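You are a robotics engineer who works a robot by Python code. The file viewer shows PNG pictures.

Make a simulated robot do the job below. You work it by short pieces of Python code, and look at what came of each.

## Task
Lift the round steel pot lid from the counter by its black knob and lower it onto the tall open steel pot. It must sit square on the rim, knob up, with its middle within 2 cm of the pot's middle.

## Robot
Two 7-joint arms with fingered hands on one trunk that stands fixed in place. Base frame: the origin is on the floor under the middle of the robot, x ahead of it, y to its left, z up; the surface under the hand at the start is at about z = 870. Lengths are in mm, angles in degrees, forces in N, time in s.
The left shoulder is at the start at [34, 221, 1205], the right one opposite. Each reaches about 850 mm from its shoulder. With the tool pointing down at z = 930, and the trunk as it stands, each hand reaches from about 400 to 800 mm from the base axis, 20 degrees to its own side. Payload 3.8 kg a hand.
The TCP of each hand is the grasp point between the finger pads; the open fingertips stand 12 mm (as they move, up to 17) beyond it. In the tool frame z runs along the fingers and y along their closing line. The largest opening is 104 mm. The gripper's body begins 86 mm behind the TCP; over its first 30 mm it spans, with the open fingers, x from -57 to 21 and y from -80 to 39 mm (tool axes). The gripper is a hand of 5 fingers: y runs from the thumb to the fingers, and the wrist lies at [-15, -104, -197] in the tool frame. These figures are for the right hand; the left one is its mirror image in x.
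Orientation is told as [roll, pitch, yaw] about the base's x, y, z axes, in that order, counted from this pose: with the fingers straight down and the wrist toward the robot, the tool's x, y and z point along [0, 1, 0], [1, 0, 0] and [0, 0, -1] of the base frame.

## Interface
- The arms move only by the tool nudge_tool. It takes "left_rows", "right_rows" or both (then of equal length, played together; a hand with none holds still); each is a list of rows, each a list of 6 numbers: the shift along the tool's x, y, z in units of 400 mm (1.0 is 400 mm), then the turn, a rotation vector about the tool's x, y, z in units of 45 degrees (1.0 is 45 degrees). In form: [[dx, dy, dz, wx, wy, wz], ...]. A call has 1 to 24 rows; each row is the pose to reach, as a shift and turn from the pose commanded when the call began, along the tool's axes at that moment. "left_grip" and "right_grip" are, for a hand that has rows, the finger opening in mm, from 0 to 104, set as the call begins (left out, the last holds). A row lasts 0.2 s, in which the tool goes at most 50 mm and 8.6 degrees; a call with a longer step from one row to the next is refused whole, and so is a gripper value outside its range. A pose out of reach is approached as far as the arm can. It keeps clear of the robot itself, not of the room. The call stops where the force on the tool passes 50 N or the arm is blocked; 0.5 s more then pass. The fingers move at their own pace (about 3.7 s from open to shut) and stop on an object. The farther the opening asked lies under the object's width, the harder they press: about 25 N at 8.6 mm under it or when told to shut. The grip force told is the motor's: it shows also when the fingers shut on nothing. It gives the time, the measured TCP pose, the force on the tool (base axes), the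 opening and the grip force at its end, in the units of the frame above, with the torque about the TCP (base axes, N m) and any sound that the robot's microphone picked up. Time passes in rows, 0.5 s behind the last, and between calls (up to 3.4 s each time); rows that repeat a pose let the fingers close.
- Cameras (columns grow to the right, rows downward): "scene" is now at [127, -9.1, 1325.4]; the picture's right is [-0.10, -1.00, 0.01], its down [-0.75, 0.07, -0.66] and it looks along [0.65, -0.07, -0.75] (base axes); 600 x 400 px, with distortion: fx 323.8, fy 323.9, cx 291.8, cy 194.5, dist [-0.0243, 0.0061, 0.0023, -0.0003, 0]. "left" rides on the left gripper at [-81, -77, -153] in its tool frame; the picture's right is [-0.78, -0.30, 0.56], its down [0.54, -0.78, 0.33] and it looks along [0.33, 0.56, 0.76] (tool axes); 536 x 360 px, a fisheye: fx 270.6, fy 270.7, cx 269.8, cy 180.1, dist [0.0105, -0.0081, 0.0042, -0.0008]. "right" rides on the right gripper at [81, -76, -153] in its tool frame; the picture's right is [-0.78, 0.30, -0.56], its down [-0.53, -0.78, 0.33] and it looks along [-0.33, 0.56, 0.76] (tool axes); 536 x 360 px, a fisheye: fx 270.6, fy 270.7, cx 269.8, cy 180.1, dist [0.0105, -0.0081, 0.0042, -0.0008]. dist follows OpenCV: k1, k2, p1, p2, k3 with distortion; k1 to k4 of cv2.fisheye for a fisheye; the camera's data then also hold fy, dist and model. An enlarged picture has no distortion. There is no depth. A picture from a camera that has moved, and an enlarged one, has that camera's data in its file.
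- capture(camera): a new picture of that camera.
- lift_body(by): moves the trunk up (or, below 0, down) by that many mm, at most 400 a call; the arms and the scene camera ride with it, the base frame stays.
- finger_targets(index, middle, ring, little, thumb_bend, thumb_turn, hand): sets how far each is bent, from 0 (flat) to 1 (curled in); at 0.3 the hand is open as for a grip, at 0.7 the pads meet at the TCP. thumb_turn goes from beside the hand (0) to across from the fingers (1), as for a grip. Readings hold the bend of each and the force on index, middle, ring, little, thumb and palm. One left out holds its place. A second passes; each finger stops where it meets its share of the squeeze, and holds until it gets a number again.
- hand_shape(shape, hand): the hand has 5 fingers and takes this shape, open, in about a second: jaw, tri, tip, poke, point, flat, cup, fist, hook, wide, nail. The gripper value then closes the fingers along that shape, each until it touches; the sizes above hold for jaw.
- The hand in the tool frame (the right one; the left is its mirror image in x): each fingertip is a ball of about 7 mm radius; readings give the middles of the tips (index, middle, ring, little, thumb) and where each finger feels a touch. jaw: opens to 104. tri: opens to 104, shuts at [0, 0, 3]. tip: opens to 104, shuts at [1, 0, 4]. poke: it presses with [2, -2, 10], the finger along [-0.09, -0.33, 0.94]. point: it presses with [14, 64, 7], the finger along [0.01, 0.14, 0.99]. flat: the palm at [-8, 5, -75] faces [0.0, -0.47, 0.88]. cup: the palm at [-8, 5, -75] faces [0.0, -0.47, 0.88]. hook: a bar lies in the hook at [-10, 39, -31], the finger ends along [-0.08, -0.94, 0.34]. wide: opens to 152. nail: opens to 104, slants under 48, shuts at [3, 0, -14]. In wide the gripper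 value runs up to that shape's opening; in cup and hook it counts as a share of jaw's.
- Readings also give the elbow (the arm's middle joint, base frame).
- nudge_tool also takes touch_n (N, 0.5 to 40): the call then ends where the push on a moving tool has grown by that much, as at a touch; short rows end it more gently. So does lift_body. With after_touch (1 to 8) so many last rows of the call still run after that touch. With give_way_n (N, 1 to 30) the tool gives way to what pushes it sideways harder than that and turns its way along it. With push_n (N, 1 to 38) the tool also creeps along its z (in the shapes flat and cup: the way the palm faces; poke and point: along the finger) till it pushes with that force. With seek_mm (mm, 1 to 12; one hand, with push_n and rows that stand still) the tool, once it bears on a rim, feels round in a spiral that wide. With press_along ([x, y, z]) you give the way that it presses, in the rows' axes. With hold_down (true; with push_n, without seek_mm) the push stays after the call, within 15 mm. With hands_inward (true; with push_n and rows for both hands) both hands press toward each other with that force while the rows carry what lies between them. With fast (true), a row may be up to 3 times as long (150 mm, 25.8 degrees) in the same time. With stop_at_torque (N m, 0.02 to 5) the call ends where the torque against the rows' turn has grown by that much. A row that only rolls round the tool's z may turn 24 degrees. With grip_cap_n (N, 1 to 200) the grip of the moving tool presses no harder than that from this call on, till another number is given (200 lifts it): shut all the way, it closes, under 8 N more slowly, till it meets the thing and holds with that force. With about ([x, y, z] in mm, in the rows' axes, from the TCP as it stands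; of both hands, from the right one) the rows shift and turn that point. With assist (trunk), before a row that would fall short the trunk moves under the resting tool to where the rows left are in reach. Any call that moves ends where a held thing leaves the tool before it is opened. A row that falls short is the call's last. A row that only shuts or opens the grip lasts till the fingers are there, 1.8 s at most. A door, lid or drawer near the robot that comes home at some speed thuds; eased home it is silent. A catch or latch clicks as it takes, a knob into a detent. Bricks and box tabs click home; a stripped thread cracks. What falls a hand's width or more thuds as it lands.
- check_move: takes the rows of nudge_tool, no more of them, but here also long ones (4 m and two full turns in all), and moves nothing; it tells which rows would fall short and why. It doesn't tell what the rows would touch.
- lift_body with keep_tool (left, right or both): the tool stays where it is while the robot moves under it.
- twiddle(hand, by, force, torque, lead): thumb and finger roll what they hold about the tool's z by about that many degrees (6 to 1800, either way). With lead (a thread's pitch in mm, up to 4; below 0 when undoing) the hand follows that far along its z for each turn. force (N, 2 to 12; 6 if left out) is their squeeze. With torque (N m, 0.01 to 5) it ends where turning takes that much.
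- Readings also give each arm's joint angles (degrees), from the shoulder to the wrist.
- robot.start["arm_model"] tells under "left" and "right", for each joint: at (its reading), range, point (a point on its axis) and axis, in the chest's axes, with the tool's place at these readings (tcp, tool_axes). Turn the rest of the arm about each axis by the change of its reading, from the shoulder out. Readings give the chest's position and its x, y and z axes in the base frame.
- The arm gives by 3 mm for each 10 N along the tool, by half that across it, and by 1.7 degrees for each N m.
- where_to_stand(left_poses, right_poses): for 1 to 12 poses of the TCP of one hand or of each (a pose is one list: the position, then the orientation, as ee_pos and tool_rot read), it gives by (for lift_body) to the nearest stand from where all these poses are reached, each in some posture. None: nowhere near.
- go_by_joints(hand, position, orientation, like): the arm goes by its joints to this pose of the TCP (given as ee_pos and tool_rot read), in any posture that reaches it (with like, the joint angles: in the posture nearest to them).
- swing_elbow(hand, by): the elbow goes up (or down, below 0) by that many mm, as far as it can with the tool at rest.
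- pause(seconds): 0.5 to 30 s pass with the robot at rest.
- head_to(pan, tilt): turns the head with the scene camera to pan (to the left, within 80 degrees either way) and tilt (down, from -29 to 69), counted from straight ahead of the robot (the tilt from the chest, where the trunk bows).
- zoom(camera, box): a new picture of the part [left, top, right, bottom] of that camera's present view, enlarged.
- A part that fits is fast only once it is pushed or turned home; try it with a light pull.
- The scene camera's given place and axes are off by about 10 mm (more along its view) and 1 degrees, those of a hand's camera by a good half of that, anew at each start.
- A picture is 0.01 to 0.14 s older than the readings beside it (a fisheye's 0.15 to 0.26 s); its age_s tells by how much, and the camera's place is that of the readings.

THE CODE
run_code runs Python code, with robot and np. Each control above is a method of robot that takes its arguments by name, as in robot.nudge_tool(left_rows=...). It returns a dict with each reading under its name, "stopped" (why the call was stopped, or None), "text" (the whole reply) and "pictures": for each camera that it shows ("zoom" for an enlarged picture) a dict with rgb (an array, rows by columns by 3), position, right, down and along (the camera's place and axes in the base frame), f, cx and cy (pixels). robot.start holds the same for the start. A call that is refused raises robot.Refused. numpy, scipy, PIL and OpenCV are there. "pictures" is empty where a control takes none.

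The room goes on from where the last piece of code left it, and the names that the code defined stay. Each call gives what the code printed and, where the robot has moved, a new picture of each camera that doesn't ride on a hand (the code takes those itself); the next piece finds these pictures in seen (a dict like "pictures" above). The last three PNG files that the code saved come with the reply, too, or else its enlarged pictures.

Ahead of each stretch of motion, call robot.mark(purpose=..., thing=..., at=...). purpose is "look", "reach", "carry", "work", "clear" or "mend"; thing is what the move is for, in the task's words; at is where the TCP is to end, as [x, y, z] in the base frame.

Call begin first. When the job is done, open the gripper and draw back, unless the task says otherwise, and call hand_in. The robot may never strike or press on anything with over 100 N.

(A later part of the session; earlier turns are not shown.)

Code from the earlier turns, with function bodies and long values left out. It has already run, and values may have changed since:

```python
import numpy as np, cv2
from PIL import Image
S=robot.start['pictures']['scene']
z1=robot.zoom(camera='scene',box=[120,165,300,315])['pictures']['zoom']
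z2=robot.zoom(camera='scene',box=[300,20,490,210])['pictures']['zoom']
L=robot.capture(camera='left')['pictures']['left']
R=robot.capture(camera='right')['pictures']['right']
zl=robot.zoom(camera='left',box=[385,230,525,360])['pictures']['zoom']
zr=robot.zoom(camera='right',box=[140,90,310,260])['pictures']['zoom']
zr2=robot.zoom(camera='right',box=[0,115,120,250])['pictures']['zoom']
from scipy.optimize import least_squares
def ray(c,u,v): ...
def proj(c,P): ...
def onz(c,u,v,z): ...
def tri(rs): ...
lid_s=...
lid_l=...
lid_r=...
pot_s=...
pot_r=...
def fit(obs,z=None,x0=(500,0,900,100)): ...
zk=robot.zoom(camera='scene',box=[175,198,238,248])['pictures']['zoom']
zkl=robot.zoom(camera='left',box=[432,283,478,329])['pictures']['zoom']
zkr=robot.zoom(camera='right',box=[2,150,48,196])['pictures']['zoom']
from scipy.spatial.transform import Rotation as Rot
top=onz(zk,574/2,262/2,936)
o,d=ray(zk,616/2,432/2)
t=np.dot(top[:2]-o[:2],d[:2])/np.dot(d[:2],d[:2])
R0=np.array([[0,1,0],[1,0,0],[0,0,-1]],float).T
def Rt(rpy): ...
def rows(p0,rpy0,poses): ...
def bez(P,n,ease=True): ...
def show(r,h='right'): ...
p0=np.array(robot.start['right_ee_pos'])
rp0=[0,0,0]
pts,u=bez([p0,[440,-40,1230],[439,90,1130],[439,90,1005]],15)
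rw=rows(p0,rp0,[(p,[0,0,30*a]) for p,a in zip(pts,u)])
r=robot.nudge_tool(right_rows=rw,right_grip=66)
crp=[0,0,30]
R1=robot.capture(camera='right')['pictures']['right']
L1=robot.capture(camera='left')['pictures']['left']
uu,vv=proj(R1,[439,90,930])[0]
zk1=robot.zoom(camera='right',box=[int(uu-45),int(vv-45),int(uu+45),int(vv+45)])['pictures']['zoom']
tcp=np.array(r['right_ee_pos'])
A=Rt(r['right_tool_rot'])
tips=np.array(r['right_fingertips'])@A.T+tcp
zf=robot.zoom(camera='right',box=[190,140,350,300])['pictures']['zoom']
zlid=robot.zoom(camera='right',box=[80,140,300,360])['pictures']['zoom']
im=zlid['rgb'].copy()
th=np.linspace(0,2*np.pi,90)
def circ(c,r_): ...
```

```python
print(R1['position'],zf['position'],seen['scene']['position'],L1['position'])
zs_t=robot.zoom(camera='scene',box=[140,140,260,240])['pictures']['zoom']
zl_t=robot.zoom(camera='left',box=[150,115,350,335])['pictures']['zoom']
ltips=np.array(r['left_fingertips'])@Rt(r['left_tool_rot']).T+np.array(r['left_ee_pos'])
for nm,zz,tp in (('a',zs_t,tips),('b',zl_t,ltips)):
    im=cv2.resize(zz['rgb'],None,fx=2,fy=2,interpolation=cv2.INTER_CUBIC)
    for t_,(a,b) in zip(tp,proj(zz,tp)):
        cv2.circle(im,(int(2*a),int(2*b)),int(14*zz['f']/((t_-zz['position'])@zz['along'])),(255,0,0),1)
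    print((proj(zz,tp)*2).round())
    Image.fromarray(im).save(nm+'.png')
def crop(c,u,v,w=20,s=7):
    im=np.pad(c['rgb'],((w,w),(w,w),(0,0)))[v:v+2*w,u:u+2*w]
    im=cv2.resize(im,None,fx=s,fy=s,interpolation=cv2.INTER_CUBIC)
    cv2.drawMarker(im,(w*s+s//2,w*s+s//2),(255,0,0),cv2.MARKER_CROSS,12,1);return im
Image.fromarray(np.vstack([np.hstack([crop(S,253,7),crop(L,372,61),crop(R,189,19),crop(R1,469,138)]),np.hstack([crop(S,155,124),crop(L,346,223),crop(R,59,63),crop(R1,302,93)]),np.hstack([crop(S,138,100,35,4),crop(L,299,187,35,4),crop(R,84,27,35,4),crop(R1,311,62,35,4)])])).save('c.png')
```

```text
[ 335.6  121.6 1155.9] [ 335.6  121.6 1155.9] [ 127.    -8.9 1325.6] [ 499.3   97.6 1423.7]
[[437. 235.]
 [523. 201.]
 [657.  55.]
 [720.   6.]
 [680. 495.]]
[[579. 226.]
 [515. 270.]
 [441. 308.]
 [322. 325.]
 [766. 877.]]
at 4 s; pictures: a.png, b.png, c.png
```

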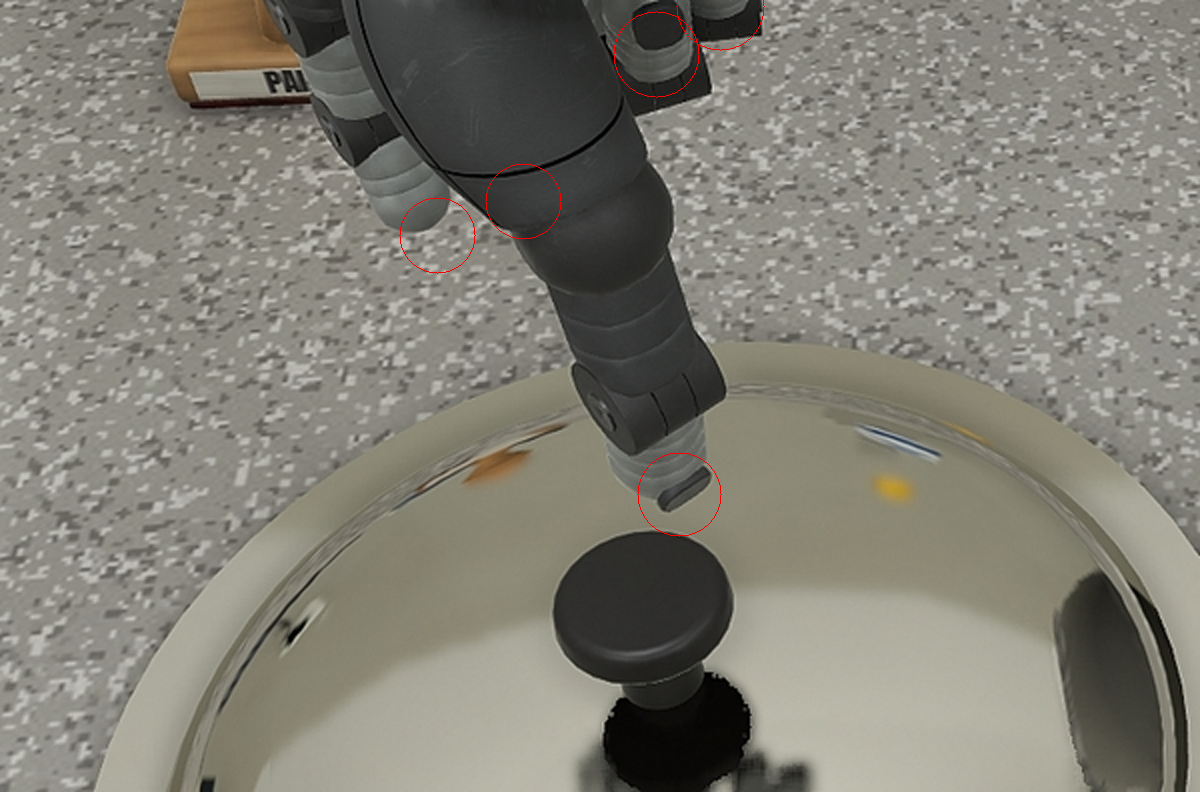

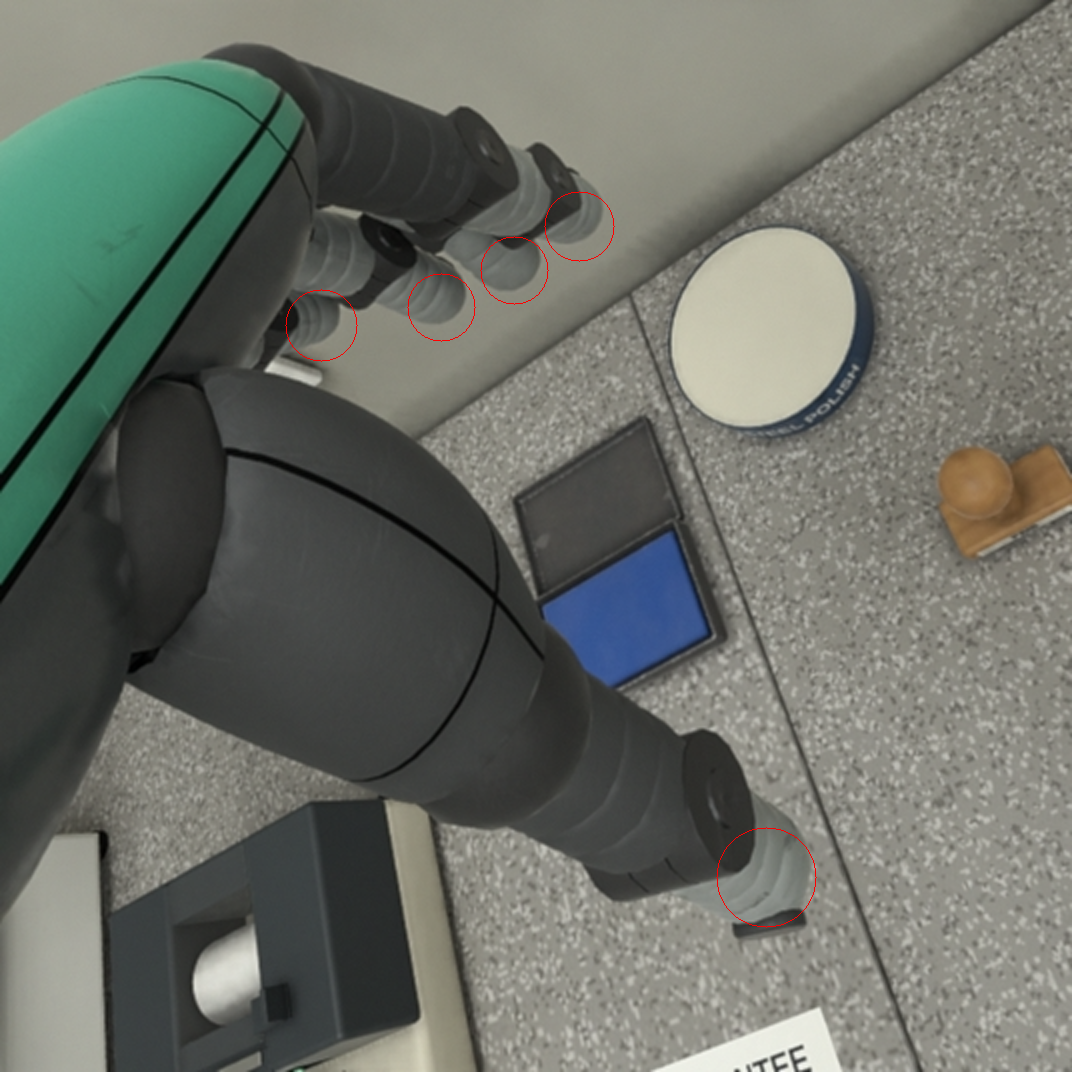

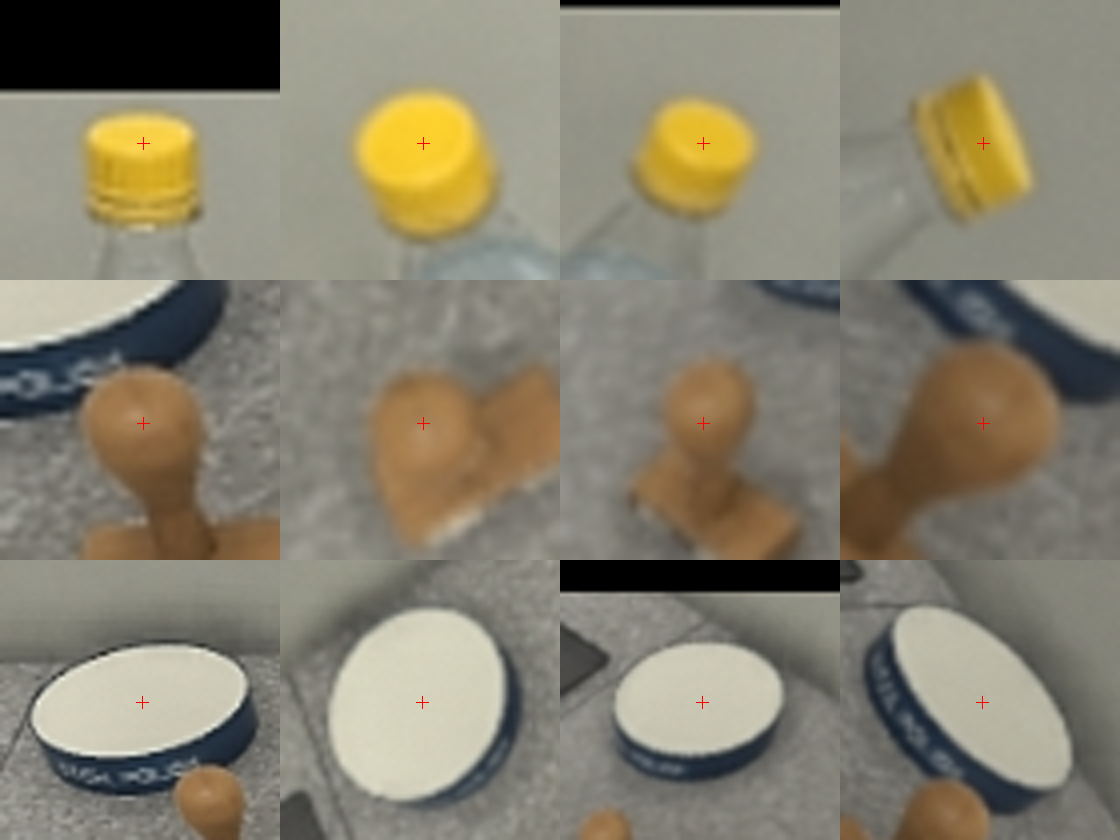

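```python
def corr(c,e):
    B=np.stack([c['right'],c['down'],c['along']],1)
    B2=B@Rot.from_rotvec(e[3:],degrees=True).as_matrix()
    d=dict(c);d['position']=c['position']+B@e[:3];d['right'],d['down'],d['along']=B2.T;return d
lid_r1=[(a/2,b/2) for a,b in [(204,520),(215,420),(249,325),(330,205),(440,120),(560,74),(650,65),(760,83),(870,142),(960,255),(1010,380),(975,660),(890,785),(760,870),(600,908),(450,882),(360,833),(274,745),(222,630)]]
PT={'knob':[(0,zk,287,131),(1,zkl,233,238),(2,zkr,247,254),(2,zk1,276,250)],
 'cap':[(0,S,252.7,5.7),(1,L,371.2,60.8),(2,R,189.2,18),(2,R1,472.2,136.3)],
 'stamp':[(0,S,155,124.3),(1,zl_t,487.5,241.5),(2,R,60,60.5),(2,R1,302.5,92)],
 'tin':[(0,S,137.7,99),(1,zl_t,382,163),(2,R,83.3,25.5),(2,R1,311.5,60)]}
CI={'lid':[(0,z1,lid_s),(1,zl,lid_l),(2,zr2,lid_r),(2,zlid,lid_r1)],'pot':[(0,z2,pot_s),(2,zr,pot_r)]}
KN=[(2,zf,567/2,213/2,tips[0]),(2,zf,671/2,286/2,tips[1]),(2,zf,394/2,880/2,tips[4]),(0,zs_t,412/2,196/2,tips[0]),(0,zs_t,662/2,462/2,tips[4]),
    (1,zl_t,571/2,211/2,ltips[0]),(1,zl_t,508/2,260/2,ltips[1]),(1,zl_t,434/2,292/2,ltips[2]),(1,zl_t,763/2,872/2,ltips[4])]
def solve(PT,CI,KN,ci0):
    x0=np.r_[np.zeros(19),np.concatenate([tri([ray(c,u,v) for _,c,u,v in o])[0] for o in PT.values()]),np.concatenate(ci0)]
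    def res(x):
        E=x[:18].reshape(3,6);out=list((E/np.array([[7,7,12,.7,.7,.7],[4,4,7,.45,.45,.45],[4,4,7,.45,.45,.45]])).ravel());out.append(x[18]/1.5)
        i=19
        def pr(k,c,u,v,P,s0,sa):
            o,d=ray(corr(c,E[k]),u,v);return list(np.cross(P-o,d)/np.hypot(s0,sa*np.linalg.norm(P-o)))
        for o in PT.values():
            for k,c,u,v in o: out+=pr(k,c,u,v,x[i:i+3],.7,.0025)
            i+=3
        for k,c,u,v,P in KN: out+=pr(k,c,u,v,P+[0,0,x[18]],1.2,.001)
        for o in CI.values():
            p=x[i:i+4];i+=4
            for k,c,pp in o:
                cc=corr(c,E[k])
                for u,v in pp:
                    oo,d=ray(cc,u,v);q=oo+d*(p[2]-oo[2])/d[2];out.append((np.hypot(*(q[:2]-p[:2]))-p[3])*abs(d[2])**.5/2)
        return np.array(out)
    s=least_squares(res,x0,diff_step=None,x_scale=1.0,jac='3-point');sd=np.sqrt(np.diag(np.linalg.inv(s.jac.T@s.jac)))
    print('rms',np.sqrt(np.mean(s.fun**2)),'max',abs(s.fun).max());print(s.x[:18].reshape(3,6).round(2),s.x[18]);i=19
    for n in PT: print(n,s.x[i:i+3].round(1),sd[i:i+3].round(1));i+=3
    for n in CI: print(n,s.x[i:i+4].round(1),sd[i:i+4].round(1));i+=4
    return s.x
X=solve(PT,CI,KN,[[439,90,877,119],[612,-227,1066,117]]);E=X[:18].reshape(3,6)
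```

```text
rms 0.44000511255836505 max 1.60195679230682
[[-7.73  3.48  7.96 -0.01  1.11 -0.52]
 [ 0.5   0.46  1.76 -0.52  0.08 -0.  ]
 [-0.77  6.41  3.35 -0.07  0.12 -0.1 ]] 0.7996124184228023
knob [434.7  86.4 930.3] [1.7 0.9 2.9]
cap [ 822.    -3.3 1086.9] [3.3 1.6 2.8]
stamp [663.  196.5 931.9] [2.7 1.4 3. ]
tin [811.4 270.1 895.4] [4.1 2.2 3.8]
lid [436.4  86.5 872.8 118.5] [1.8 0.8 2.8 0.6]
pot [ 607.9 -229.4 1064.2  115.9] [2.8 1.4 3.2 1. ]
at 4 s; pictures: none, as the robot has not moved
```

```python
G=np.array([435.3,86.4,923.5])
robot.mark(purpose='reach',thing='black knob of the pot lid',at=G.tolist())
cur=np.array(r['right_ee_pos'])
pts,u=bez([cur,[G[0],G[1],975],G],5)
r=robot.nudge_tool(right_rows=rows(cur,crp,[(p,crp) for p in pts]),right_grip=52)
show(r);cur=G.copy()
zg0=robot.zoom(camera='right',box=[200,160,340,300])['pictures']['zoom']
Image.fromarray(zg0['rgb']).save('a.png')
if r['stopped'] is None and np.linalg.norm(r['right_wrist_force'])<4:
    r=robot.nudge_tool(right_rows=[[0]*6],right_grip=0)
    show(r)
    zg=robot.zoom(camera='right',box=[200,160,340,300])['pictures']['zoom']
    zs=robot.zoom(camera='scene',box=[150,170,260,260])['pictures']['zoom']
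    Image.fromarray(zg['rgb']).save('b.png');Image.fromarray(zs['rgb']).save('c.png')
```

```text
stopped None t 5.9
right_ee_pos [434.4, 87.1, 925.0]
right_tool_rot [0.3, -0.1, 30.0]
right_wrist_force [0.7, -0.3, -0.7]
right_ft_torque [0.02, -0.02, 0.0]
right_gripper_width 51.7
right_finger_force 0.0
right_shape tri
right_bend [0.5, 0.5, 0.95, 0.96, 0.51, 1.0]
right_finger forces [0.0, 0.0, 0.0, 0.0, 0.0, 0.1]
right_fingertips [[7.9, 32.7, 3.5], [-9.4, 32.4, 3.5], [-25.1, -6.3, -55.1], [-36.7, -8.4, -62.2], [0.4, -34.1, 3.0]]
right_joint angles [80.5, 22.4, -90.5, 109.4, -137.0, 69.8, -116.5]
right_elbow [306.6, -305.9, 1138.5]
right joints allow a turn about the tool's z of [310.0, -40.0]
chest position [-5.3, 0.3, 1208.4]
stopped None t 7.8
right_ee_pos [434.4, 86.9, 924.9]
right_tool_rot [0.3, -0.1, 30.0]
right_wrist_force [-0.9, 1.1, -0.1]
right_mean force [-0.01, 0.03, -0.14]
right_ft_torque [0.0, -0.02, 0.01]
right_gripper_width 25.0
right_finger_force 17.9
right_shape tri
right_bend [0.62, 0.63, 0.98, 1.0, 0.58, 1.0]
right_finger forces [7.9, 6.4, 0.0, 0.0, 13.5, 0.0]
right_fingertips [[9.4, 17.7, 3.6], [-9.1, 17.8, 3.4], [-25.8, -7.0, -60.0], [-36.4, -9.0, -65.3], [0.0, -22.8, 2.6]]
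right_touch [[6.5, 13.1, 4.4], [-5.8, 13.8, 3.5], None, None, [1.3, -17.8, 2.8]]
right_joint angles [80.5, 22.5, -90.5, 109.5, -137.0, 69.8, -116.4]
right_elbow [306.6, -305.9, 1138.5]
right joints allow a turn about the tool's z of [310.0, -40.0]
chest position [-5.2, 0.2, 1208.4]
at 8 s; pictures: scene, a.png, b.png, c.png
```

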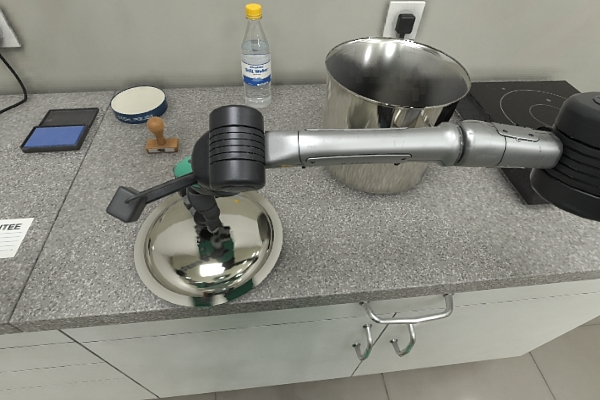

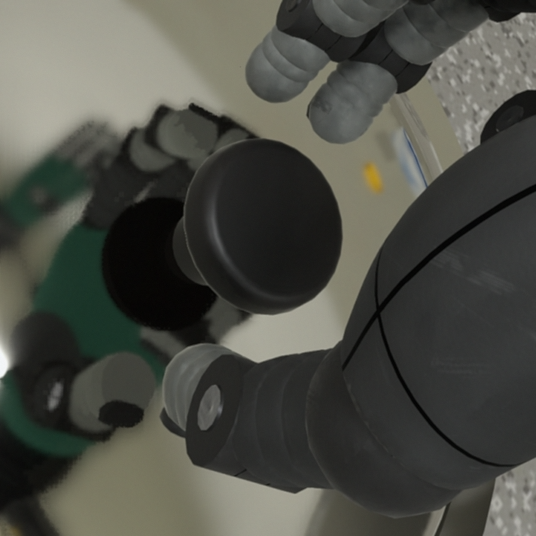

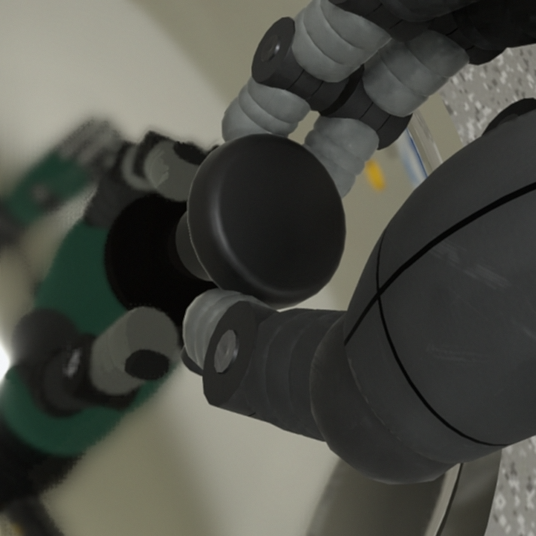

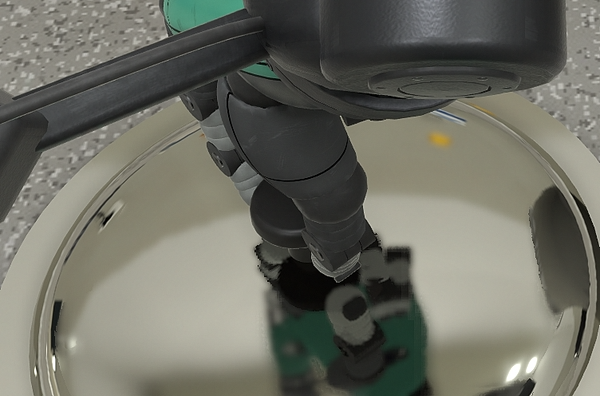

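```python
tcp=np.array(r['right_ee_pos']);A=Rt(r['right_tool_rot'])
o,d=ray(corr(zg,E[2]),280,216)
for z in (924,926,928,930,932): print(z,(A.T@(o+d*(z-o[2])/d[2]-tcp)).round(1))
PT['knob'].append((2,zg0,277,222))
X=solve(PT,CI,KN,[[439,90,877,119],[612,-227,1066,117]]);E=X[:18].reshape(3,6)
Rg=robot.capture(camera='right')['pictures']['right']
Image.fromarray(Rg['rgb']).resize((1072,720),Image.BICUBIC).save('a.png')
```

```text
924 [-1.3  3.2  0.9]
926 [-0.3  2.1 -1.1]
928 [ 0.8  1.  -3.1]
930 [ 1.9 -0.1 -5.1]
932 [ 2.9 -1.2 -7.1]
rms 0.4629568222021641 max 1.5874944037205136
[[-7.76  3.76  8.06 -0.    1.11 -0.51]
 [ 0.48  0.6   2.01 -0.48  0.07 -0.  ]
 [-0.58  6.31  3.58 -0.08  0.1  -0.1 ]] 0.8249208626844715
knob [435.1  86.9 927.8] [1.7 0.8 2.7]
cap [ 822.4   -3.4 1086.6] [3.3 1.6 2.8]
stamp [663.3 196.6 931.6] [2.7 1.4 3. ]
tin [811.9 270.2 895. ] [4.1 2.2 3.8]
lid [436.7  86.6 872.3 118.6] [1.7 0.8 2.8 0.6]
pot [ 608.3 -229.7 1063.7  116. ] [2.8 1.4 3.2 1. ]
at 8 s; pictures: a.png
```

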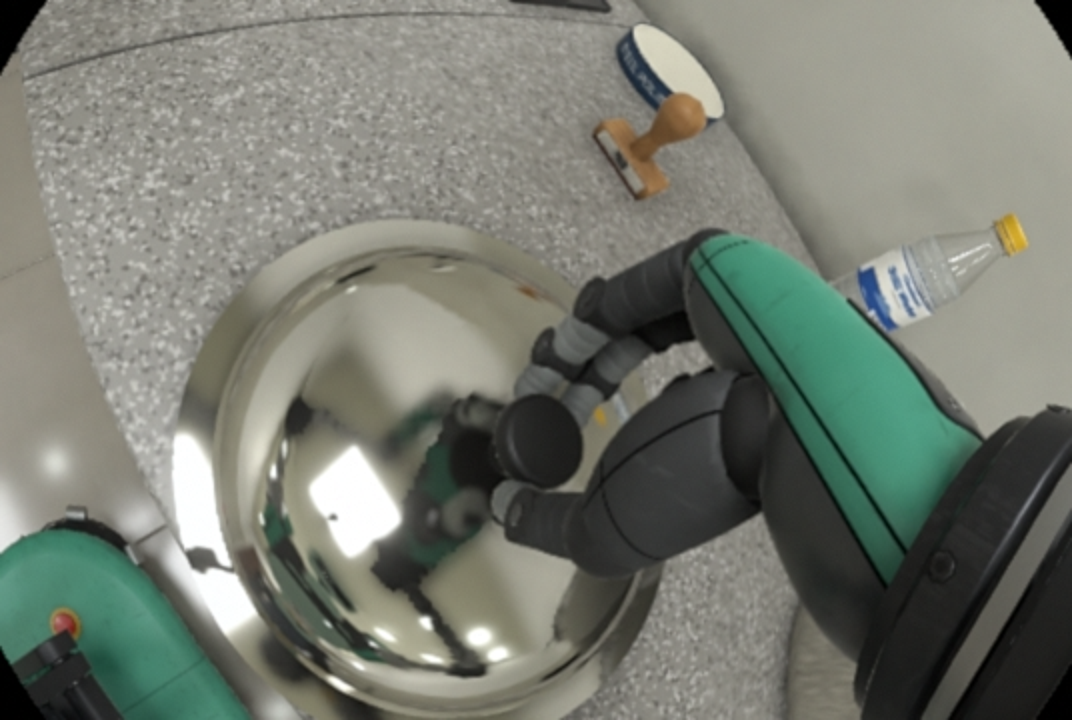

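```python
robot.mark(purpose='carry',thing='round steel pot lid',at=[608,-230,1119])
cur=np.array(r['right_ee_pos'])
print(robot.check_move(right_rows=rows(cur,crp,[([440,75,1050],crp),([490,-20,1150],crp),([560,-140,1165],crp),([608,-230,1145],crp),([608,-230,1115],crp)]))['text'])
pts=[cur+[0,0,5],cur+[0,0,16],cur+[0,-1,32],cur+[1,-2,50]]
r=robot.nudge_tool(right_rows=rows(cur,crp,[(p,crp) for p in pts]));cur=pts[-1]
show(r)
Rg2=robot.capture(camera='right')['pictures']['right']
Image.fromarray(Rg2['rgb']).resize((1072,720),Image.BICUBIC).save('a.png')
zg2=robot.zoom(camera='right',box=[200,160,340,300])['pictures']['zoom']
Image.fromarray(np.hstack([zg['rgb'],zg2['rgb']])).save('b.png')
```

```text
right hand would fall short: row 4, 5 (row 4: joint 7 at its end (1 is at the shoulder); short by 41.0 mm and 0.0 degrees; another posture of the arm reaches the last pose; with assist the robot looks for a place from which the rows are in reach)
right fingertips at the last pose, as now bent (base frame): [[618.0, -213.0, 1111.0], [626.0, -230.0, 1112.0], [614.0, -255.0, 1175.0], [618.0, -265.0, 1181.0], [587.0, -242.0, 1112.0]]
stopped None t 9.1
right_ee_pos [434.5, 84.1, 975.2]
right_tool_rot [0.3, 0.0, 30.0]
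right_wrist_force [0.0, 0.4, -2.6]
right_ft_torque [0.0, 0.01, -0.02]
right_gripper_width 22.2
right_finger_force 24.7
right_shape tri
right_bend [0.61, 0.64, 1.0, 1.0, 0.58, 1.0]
right_finger forces [13.8, 10.2, 0.0, 0.0, 22.0, 0.1]
right_fingertips [[8.6, 19.3, 3.7], [-9.9, 16.2, 3.2], [-25.1, -4.0, -64.7], [-37.3, -6.5, -69.6], [0.4, -20.6, 1.9]]
right_touch [[8.1, 15.2, 3.6], [-8.1, 13.0, 3.5], None, None, [0.7, -17.0, 3.6]]
right_joint angles [83.8, 22.9, -85.4, 111.4, -131.1, 74.5, -118.8]
right_elbow [311.0, -305.2, 1156.8]
right joints allow a turn about the tool's z of [330.0, -40.0]
chest position [-5.5, 0.6, 1209.1]
at 9 s; pictures: scene, a.png, b.png
```

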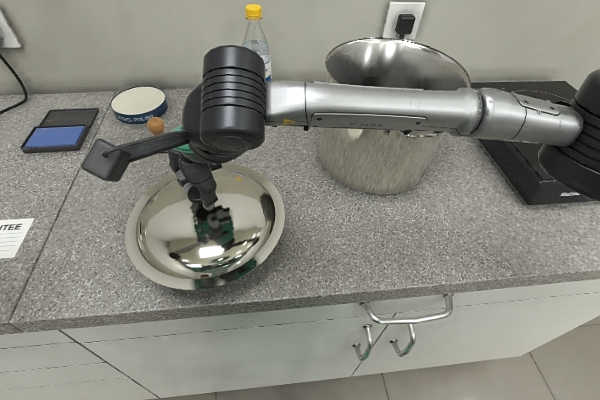

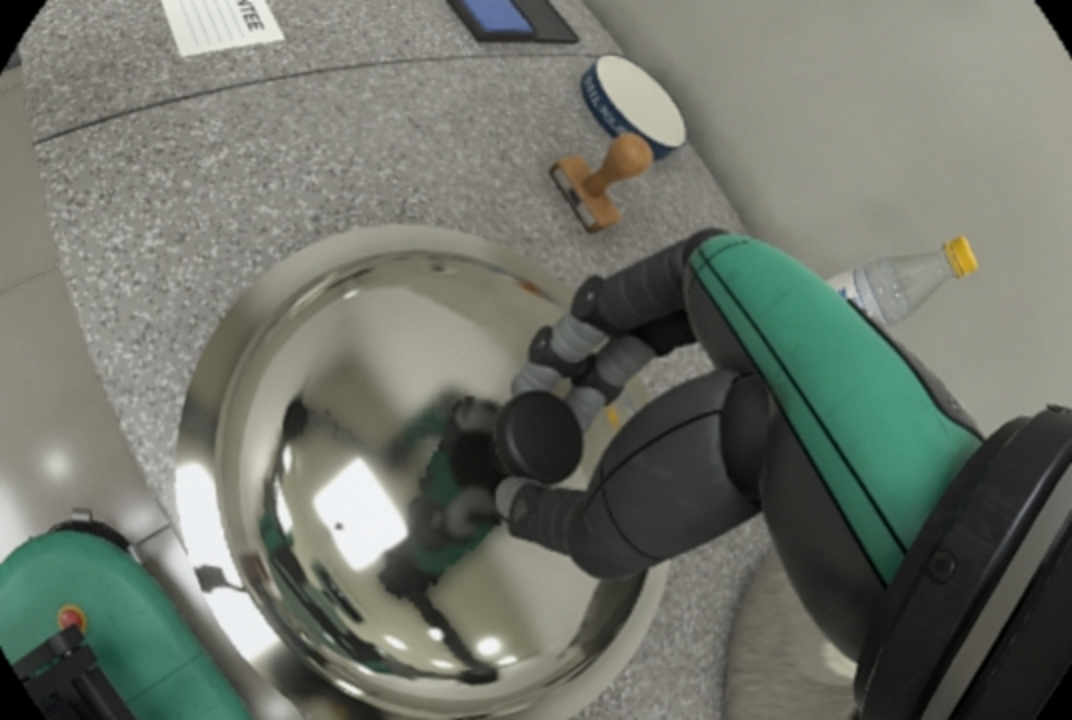

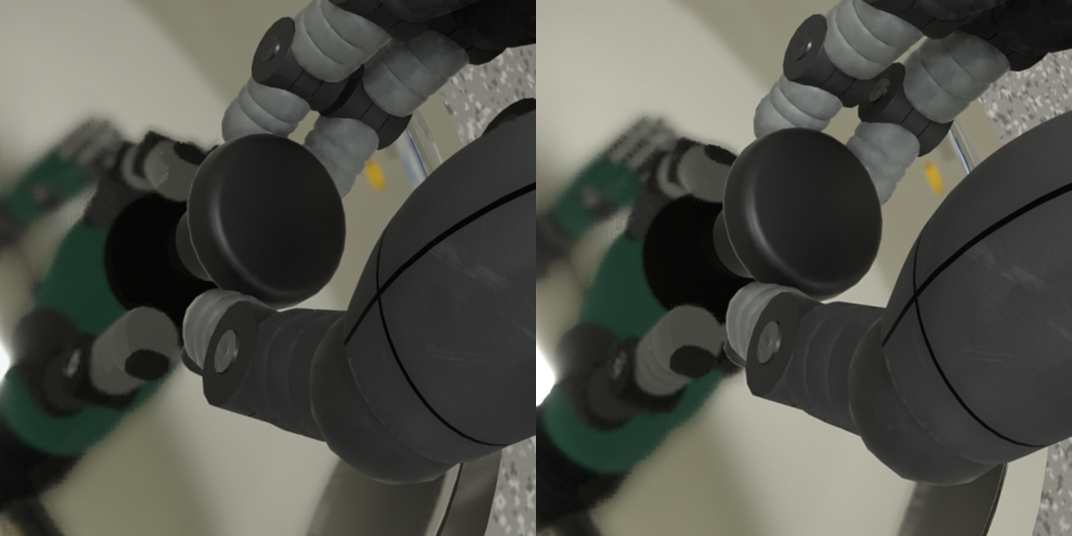

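```python
def fit3(obs,rad,c0,knob=None):
    def res(p):
        n=np.array([p[3],p[4],1.]);n/=np.linalg.norm(n);out=[]
        for c,pp in obs:
            for u,v in pp:
                o,d=ray(c,u,v);q=o+d*((p[:3]-o)@n)/(d@n);out.append(np.linalg.norm(q-p[:3])-rad)
        if knob:
            for c,u,v in knob:
                o,d=ray(c,u,v);out+=list(np.cross(p[:3]+56*n-o,d))
        return out
    s=least_squares(res,list(c0)+[0,0]);return s.x[:3].round(1),np.degrees(s.x[3:]).round(1),np.sqrt(np.mean(s.fun**2)).round(2)
h=lambda L_:[(a/2-.25,b/2-.25) for a,b in L_]
print(fit3([(corr(Rg,E[2]),h([(173,480),(186,385),(225,312),(300,245),(410,219),(500,238),(570,283),(655,590),(598,688),(250,660),(195,580)]))],118.6,[436,86,872],[(corr(zg,E[2]),280,216)]))
print(fit3([(corr(Rg2,E[2]),h([(176,490),(188,395),(230,315),(305,250),(410,224),(500,240),(575,286),(664,585),(605,690),(255,665),(197,585)]))],118.6,[436,86,922],[(corr(zg2,E[2]),280,210)]))
POT=np.array([608.3,-229.7,1063.7])
end=np.array([608,-229.7,1146])
pts,u=bez([cur,[435,84,1190],[520,-60,1185],end],17)
yaws=30-30*np.clip((u-.15)/.85,0,1)
for p,y in zip(pts,yaws): print(p.round(),round(y),'gap',round(np.linalg.norm(p[:2]-POT[:2])-236),'above',round(p[2]-55-POT[2]))
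rw=rows(cur,crp,[(p,[0,0,y]) for p,y in zip(pts,yaws)])
print(robot.check_move(right_rows=rw+rows(cur,crp,[([608,-230,1110],[0,0,0]),([608,-230,1170],[0,0,0]),([520,-230,1240],[0,0,0])]))['text'])
```

```text
(array([436.1,  88.7, 871.6]), array([-0.6, -0.9]), np.float64(0.54))
(array([437.4,  85.3, 923.4]), array([-1.5,  1.2]), np.float64(0.76))
[435.  85. 987.] 30 gap 123 above -132
[ 436.   84. 1005.] 30 gap 122 above -114
[ 437.   81. 1028.] 30 gap 119 above -91
[ 440.   76. 1055.] 29 gap 113 above -64
[ 446.   66. 1085.] 27 gap 101 above -34
[ 455.   49. 1113.] 24 gap 82 above -6
[ 469.   26. 1137.] 22 gap 55 above 18
[ 486.   -4. 1154.] 19 gap 21 above 35
[ 504.  -36. 1163.] 16 gap -16 above 44
[ 522.  -69. 1167.] 13 gap -54 above 48
[ 540. -101. 1166.] 11 gap -90 above 48
[ 556. -131. 1164.] 8 gap -125 above 45
[ 571. -159. 1160.] 6 gap -156 above 41
[ 584. -183. 1156.] 4 gap -184 above 37
[ 594. -204. 1152.] 2 gap -207 above 33
[ 603. -219. 1148.] 1 gap -224 above 30
[ 608. -230. 1146.] 0 gap -236 above 27
every row is in reach
right fingertips at the last pose, as now bent (base frame): [[538.0, -221.0, 1236.0], [535.0, -240.0, 1237.0], [514.0, -255.0, 1305.0], [513.0, -267.0, 1310.0], [498.0, -230.0, 1238.0]]
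at 9 s; pictures: scene
```

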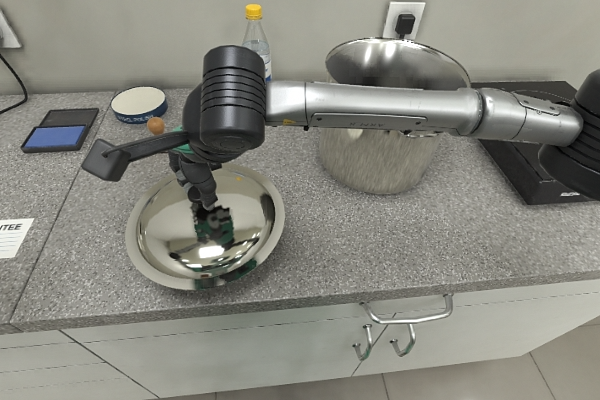

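```python
robot.mark(purpose='carry',thing='round steel pot lid',at=[608,-230,1119])
r=robot.nudge_tool(right_rows=rw);cur=end.copy();crp=[0,0,0]
show(r)
R3=robot.capture(camera='right')['pictures']['right']
Image.fromarray(R3['rgb']).resize((1072,720),Image.BICUBIC).save('a.png')
zs3=robot.zoom(camera='scene',box=[310,0,490,130])['pictures']['zoom']
zl3=robot.zoom(camera='left',box=[456,0,536,100])['pictures']['zoom']
def over(c,k,cs,nm,s=2):
    im=cv2.resize(c['rgb'],None,fx=s,fy=s,interpolation=cv2.INTER_CUBIC)
    for (cc,rr),col in zip(cs,[(255,0,0),(0,0,255)]):
        for a,b in proj(corr(c,E[k]),circ(cc,rr)): cv2.circle(im,(int(s*(a+.5)),int(s*(b+.5))),1,col,-1)
    Image.fromarray(im).save(nm)
tcp=np.array(r['right_ee_pos'])
over(zs3,0,[(POT,116),(tcp+[2,0,-52],118.6)],'b.png');over(zl3,1,[(POT,116),(tcp+[2,0,-52],118.6)],'c.png')
```

```text
stopped None t 13.4
right_ee_pos [608.0, -229.6, 1146.0]
right_tool_rot [0.1, -0.2, -0.1]
right_wrist_force [-0.6, 0.2, -2.2]
right_ft_torque [0.0, -0.01, -0.03]
right_gripper_width 21.5
right_finger_force 25.2
right_shape tri
right_bend [0.61, 0.64, 1.0, 1.0, 0.58, 1.0]
right_finger forces [15.5, 9.6, 0.0, 0.1, 21.5, 0.0]
right_fingertips [[9.1, 18.0, 3.5], [-9.9, 16.2, 3.2], [-24.8, -4.7, -66.4], [-36.8, -6.5, -71.7], [-1.5, -21.3, 2.5]]
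right_touch [[8.5, 14.7, 3.7], [-7.4, 11.9, 2.9], None, None, [1.1, -16.7, 2.2]]
right_joint angles [96.4, 47.9, -69.5, 87.8, -112.9, 82.3, -142.8]
right_elbow [249.7, -416.5, 1222.1]
right joints allow a turn about the tool's z of [110.0, -20.0]
chest position [-5.3, 0.3, 1209.1]
at 13 s; pictures: scene, a.png, b.png, c.png
```

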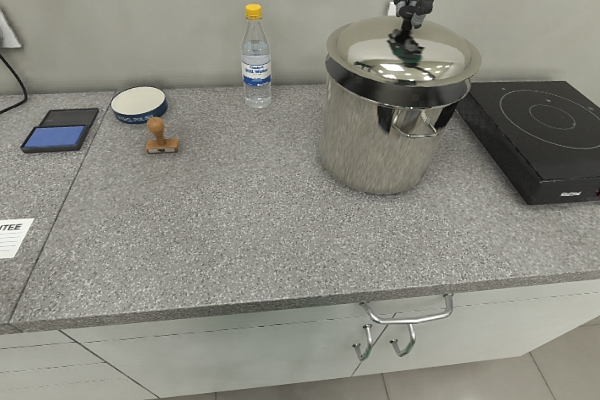

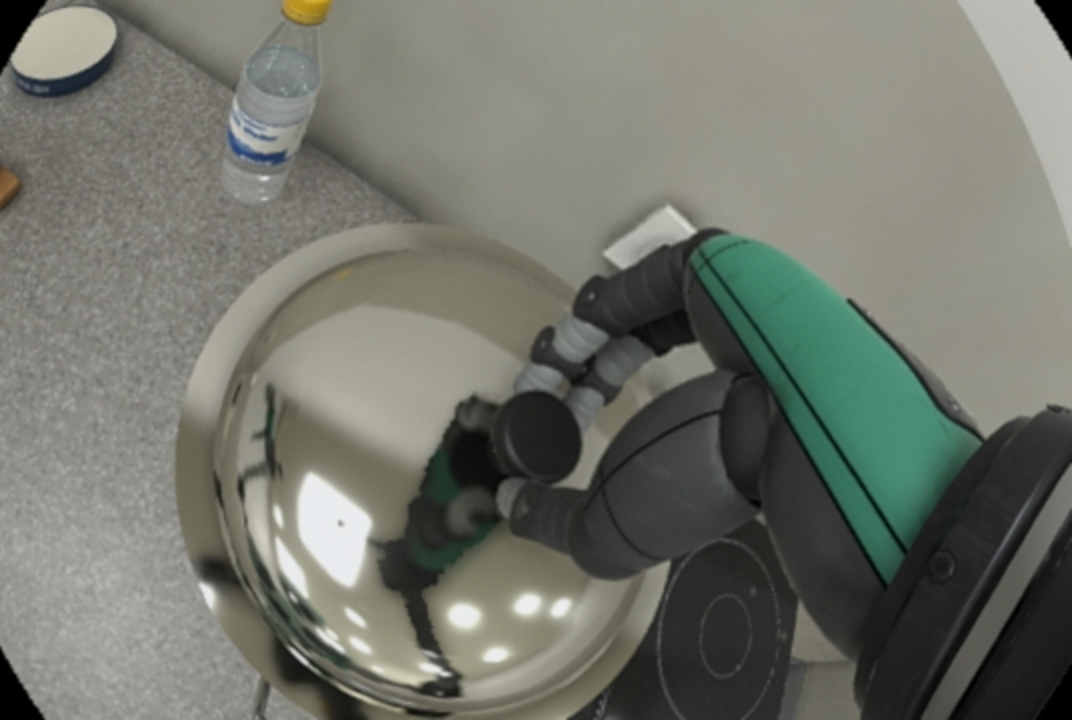

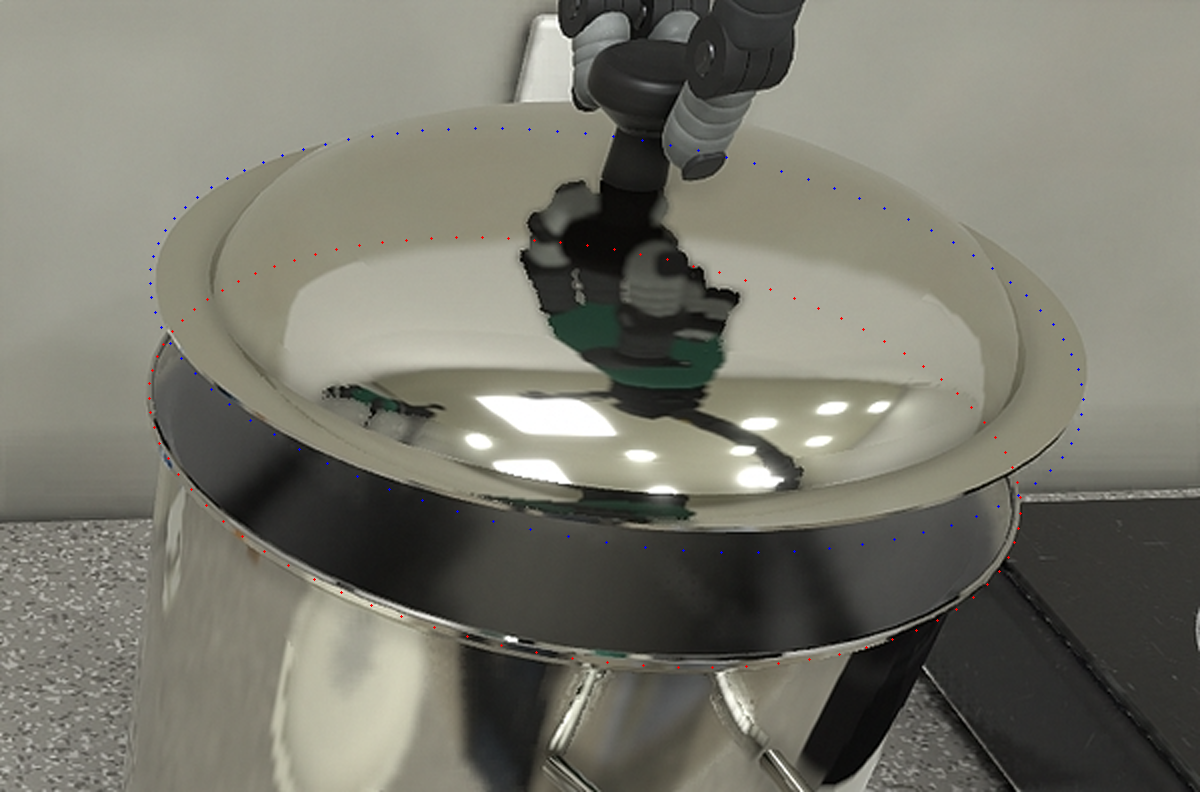

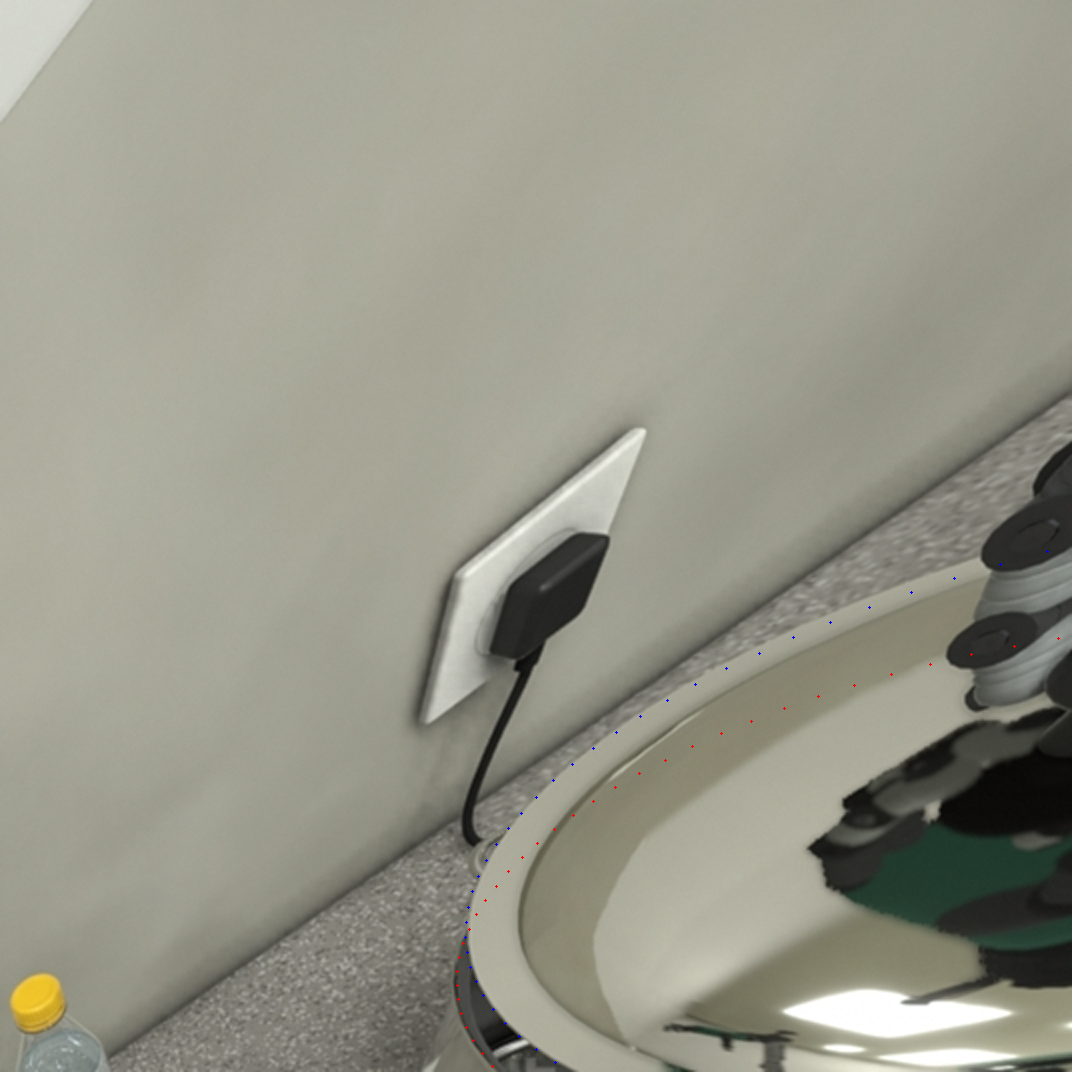

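```python
ls3=h([(320,146),(250,170),(190,210),(157,275),(180,340),(240,400),(350,462),(480,502),(620,527),(760,532),(900,512),(1010,472),(1070,420),(1086,370),(1070,315),(1020,260),(965,225)])
ll3=h([(975,560),(850,605),(720,668),(600,748),(520,820),(480,880),(469,940),(490,1000),(540,1047),(585,1070)])
lr3=h([(176,470),(188,390),(230,312),(305,247),(410,223),(500,240),(575,286),(666,585),(605,693),(255,668),(195,575)])
print(fit3([(corr(zs3,E[0]),ls3)],118.6,[610,-230,1094],[(corr(zs3,E[0]),325,29)]))
print(fit3([(corr(R3,E[2]),lr3)],118.6,[610,-230,1094],[(corr(R3,E[2]),272,217)]))
print(fit3([(corr(zs3,E[0]),ls3),(corr(zl3,E[1]),ll3),(corr(R3,E[2]),lr3)],118.6,[610,-230,1094],[(corr(zs3,E[0]),325,29),(corr(R3,E[2]),272,217)]))
```

```text
(array([ 618.9, -233.5, 1093.3]), array([0.4, 1.8]), np.float64(0.87))
(array([ 610.5, -230.4, 1094.7]), array([-0.4,  2.6]), np.float64(0.57))
(array([ 610.9, -230.6, 1096.6]), array([1. , 1.4]), np.float64(1.38))
at 13 s; pictures: none, as the robot has not moved
```

```python
tips3=np.array(r['right_fingertips'])@Rt(r['right_tool_rot']).T+tcp
KN2=KN+[(0,zs3,701/2,140/2,tips3[4]),(0,zs3,325,29,tcp+[0.5,0.5,3])]
ps3=h([(165,335),(150,390),(165,452),(205,505),(290,563),(400,612),(520,648),(650,667),(780,665),(890,640),(970,597),(1012,548),(1019,505)])
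CI2={'lid':CI['lid'],'pot':CI['pot']+[(0,zs3,ps3)]}
X2=solve(PT,CI2,KN2,[[439,90,877,119],[612,-227,1066,117]]);E2=X2[:18].reshape(3,6)
print(fit3([(corr(zs3,E2[0]),ls3)],118.6,[610,-230,1094],[(corr(zs3,E2[0]),325,29)]))
print(fit3([(corr(zs3,E2[0]),ls3),(corr(zl3,E2[1]),ll3),(corr(R3,E2[2]),lr3)],118.6,[610,-230,1094],[(corr(zs3,E2[0]),325,29),(corr(R3,E2[2]),272,217)]))
```

```text
rms 0.5216071508355713 max 2.6017111710099683
[[-8.03  4.24  8.12 -0.04  1.19 -0.27]
 [ 0.17  1.07  1.98 -0.35  0.19  0.05]
 [-0.49  5.89  3.78 -0.27  0.11 -0.02]] 0.8120652960133284
knob [435.1  86.6 927.7] [1.6 0.7 2.6]
cap [ 822.9   -4.8 1085.8] [3.1 1.4 2.6]
stamp [663.8 195.7 931. ] [2.6 1.3 2.9]
tin [812.8 269.  894.1] [4.  2.1 3.6]
lid [436.5  86.3 872.1 118.6] [1.7 0.7 2.7 0.5]
pot [ 608.2 -231.  1062.3  116.2] [2.1 1.1 2.1 0.8]
(array([ 617.6, -234.8, 1092.4]), array([0.5, 1.7]), np.float64(0.87))
(array([ 610.5, -231.7, 1095.6]), array([0.9, 1.4]), np.float64(1.34))
at 13 s; pictures: none, as the robot has not moved
```

```python
robot.mark(purpose='carry',thing='round steel pot lid',at=[605,-231,1114])
ps=[([607,-230,1141],[0.5,0,0]),([606,-230.5,1136],[1.1,0,0]),([605,-231,1131],[1.7,0,0])]+[([605,-231,z],[1.7,0,0]) for z in (1126,1122,1119,1116,1113,1110,1107,1104)]
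r=robot.nudge_tool(right_rows=rows(cur,crp,ps),touch_n=3)
show(r);print([l for l in r['text'].split('\n') if not l.startswith(('left','right'))])
zs4=robot.zoom(camera='scene',box=[310,0,490,130])['pictures']['zoom']
zl4=robot.zoom(camera='left',box=[456,10,536,150])['pictures']['zoom']
over(zs4,0,[(POT,116)],'b.png');over(zl4,1,[(POT,116)],'c.png')
R4=robot.capture(camera='right')['pictures']['right'];over(R4,2,[(POT,116)],'a.png')
```

```text
stopped stopped in row 9 (right hand): the force on the tool changed by as much as was asked; the commanded pose now lies on the row's line, as far along as the tool got t 15.7
right_ee_pos [603.5, -230.4, 1116.6]
right_tool_rot [1.7, 0.0, 0.0]
right_wrist_force [-1.5, 0.4, 0.0]
right_ft_torque [-0.02, -0.03, 0.06]
right_gripper_width 21.0
right_finger_force 24.6
right_shape tri
right_bend [0.61, 0.65, 1.0, 1.0, 0.58, 1.0]
right_finger forces [15.7, 9.7, 0.1, 0.0, 22.3, 0.1]
right_fingertips [[8.2, 18.5, 3.9], [-8.8, 14.1, 3.3], [-24.8, -4.7, -66.4], [-36.8, -6.5, -71.7], [1.7, -21.7, 2.2]]
right_touch [[6.3, 15.0, 3.9], [-6.2, 12.6, 2.3], None, None, [3.0, -17.2, 3.0]]
right_joint angles [92.8, 50.4, -69.8, 90.7, -113.1, 78.7, -141.0]
right_elbow [242.2, -429.0, 1211.4]
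right joints allow a turn about the tool's z of [110.0, -20.0]
chest position [-5.5, 0.5, 1209.1]
['t: 15.7', 'trunk travel left (down, up): [-281.0, 176.0]', 'chest position: [-5.5, 0.5, 1209.1]', 'chest axes: [[0.9966, 0.0, -0.0829], [0.0, 1.0, 0.0], [0.0829, 0.0, 0.9966]]', 'head pan, tilt: [-5.6, 44.2]', "stopped in row 9 (right hand): the force on the tool changed by as much as was asked; the commanded pose now lies on the row's line, as far along as the tool got"]
at 16 s; pictures: scene, b.png, c.png, a.png
```

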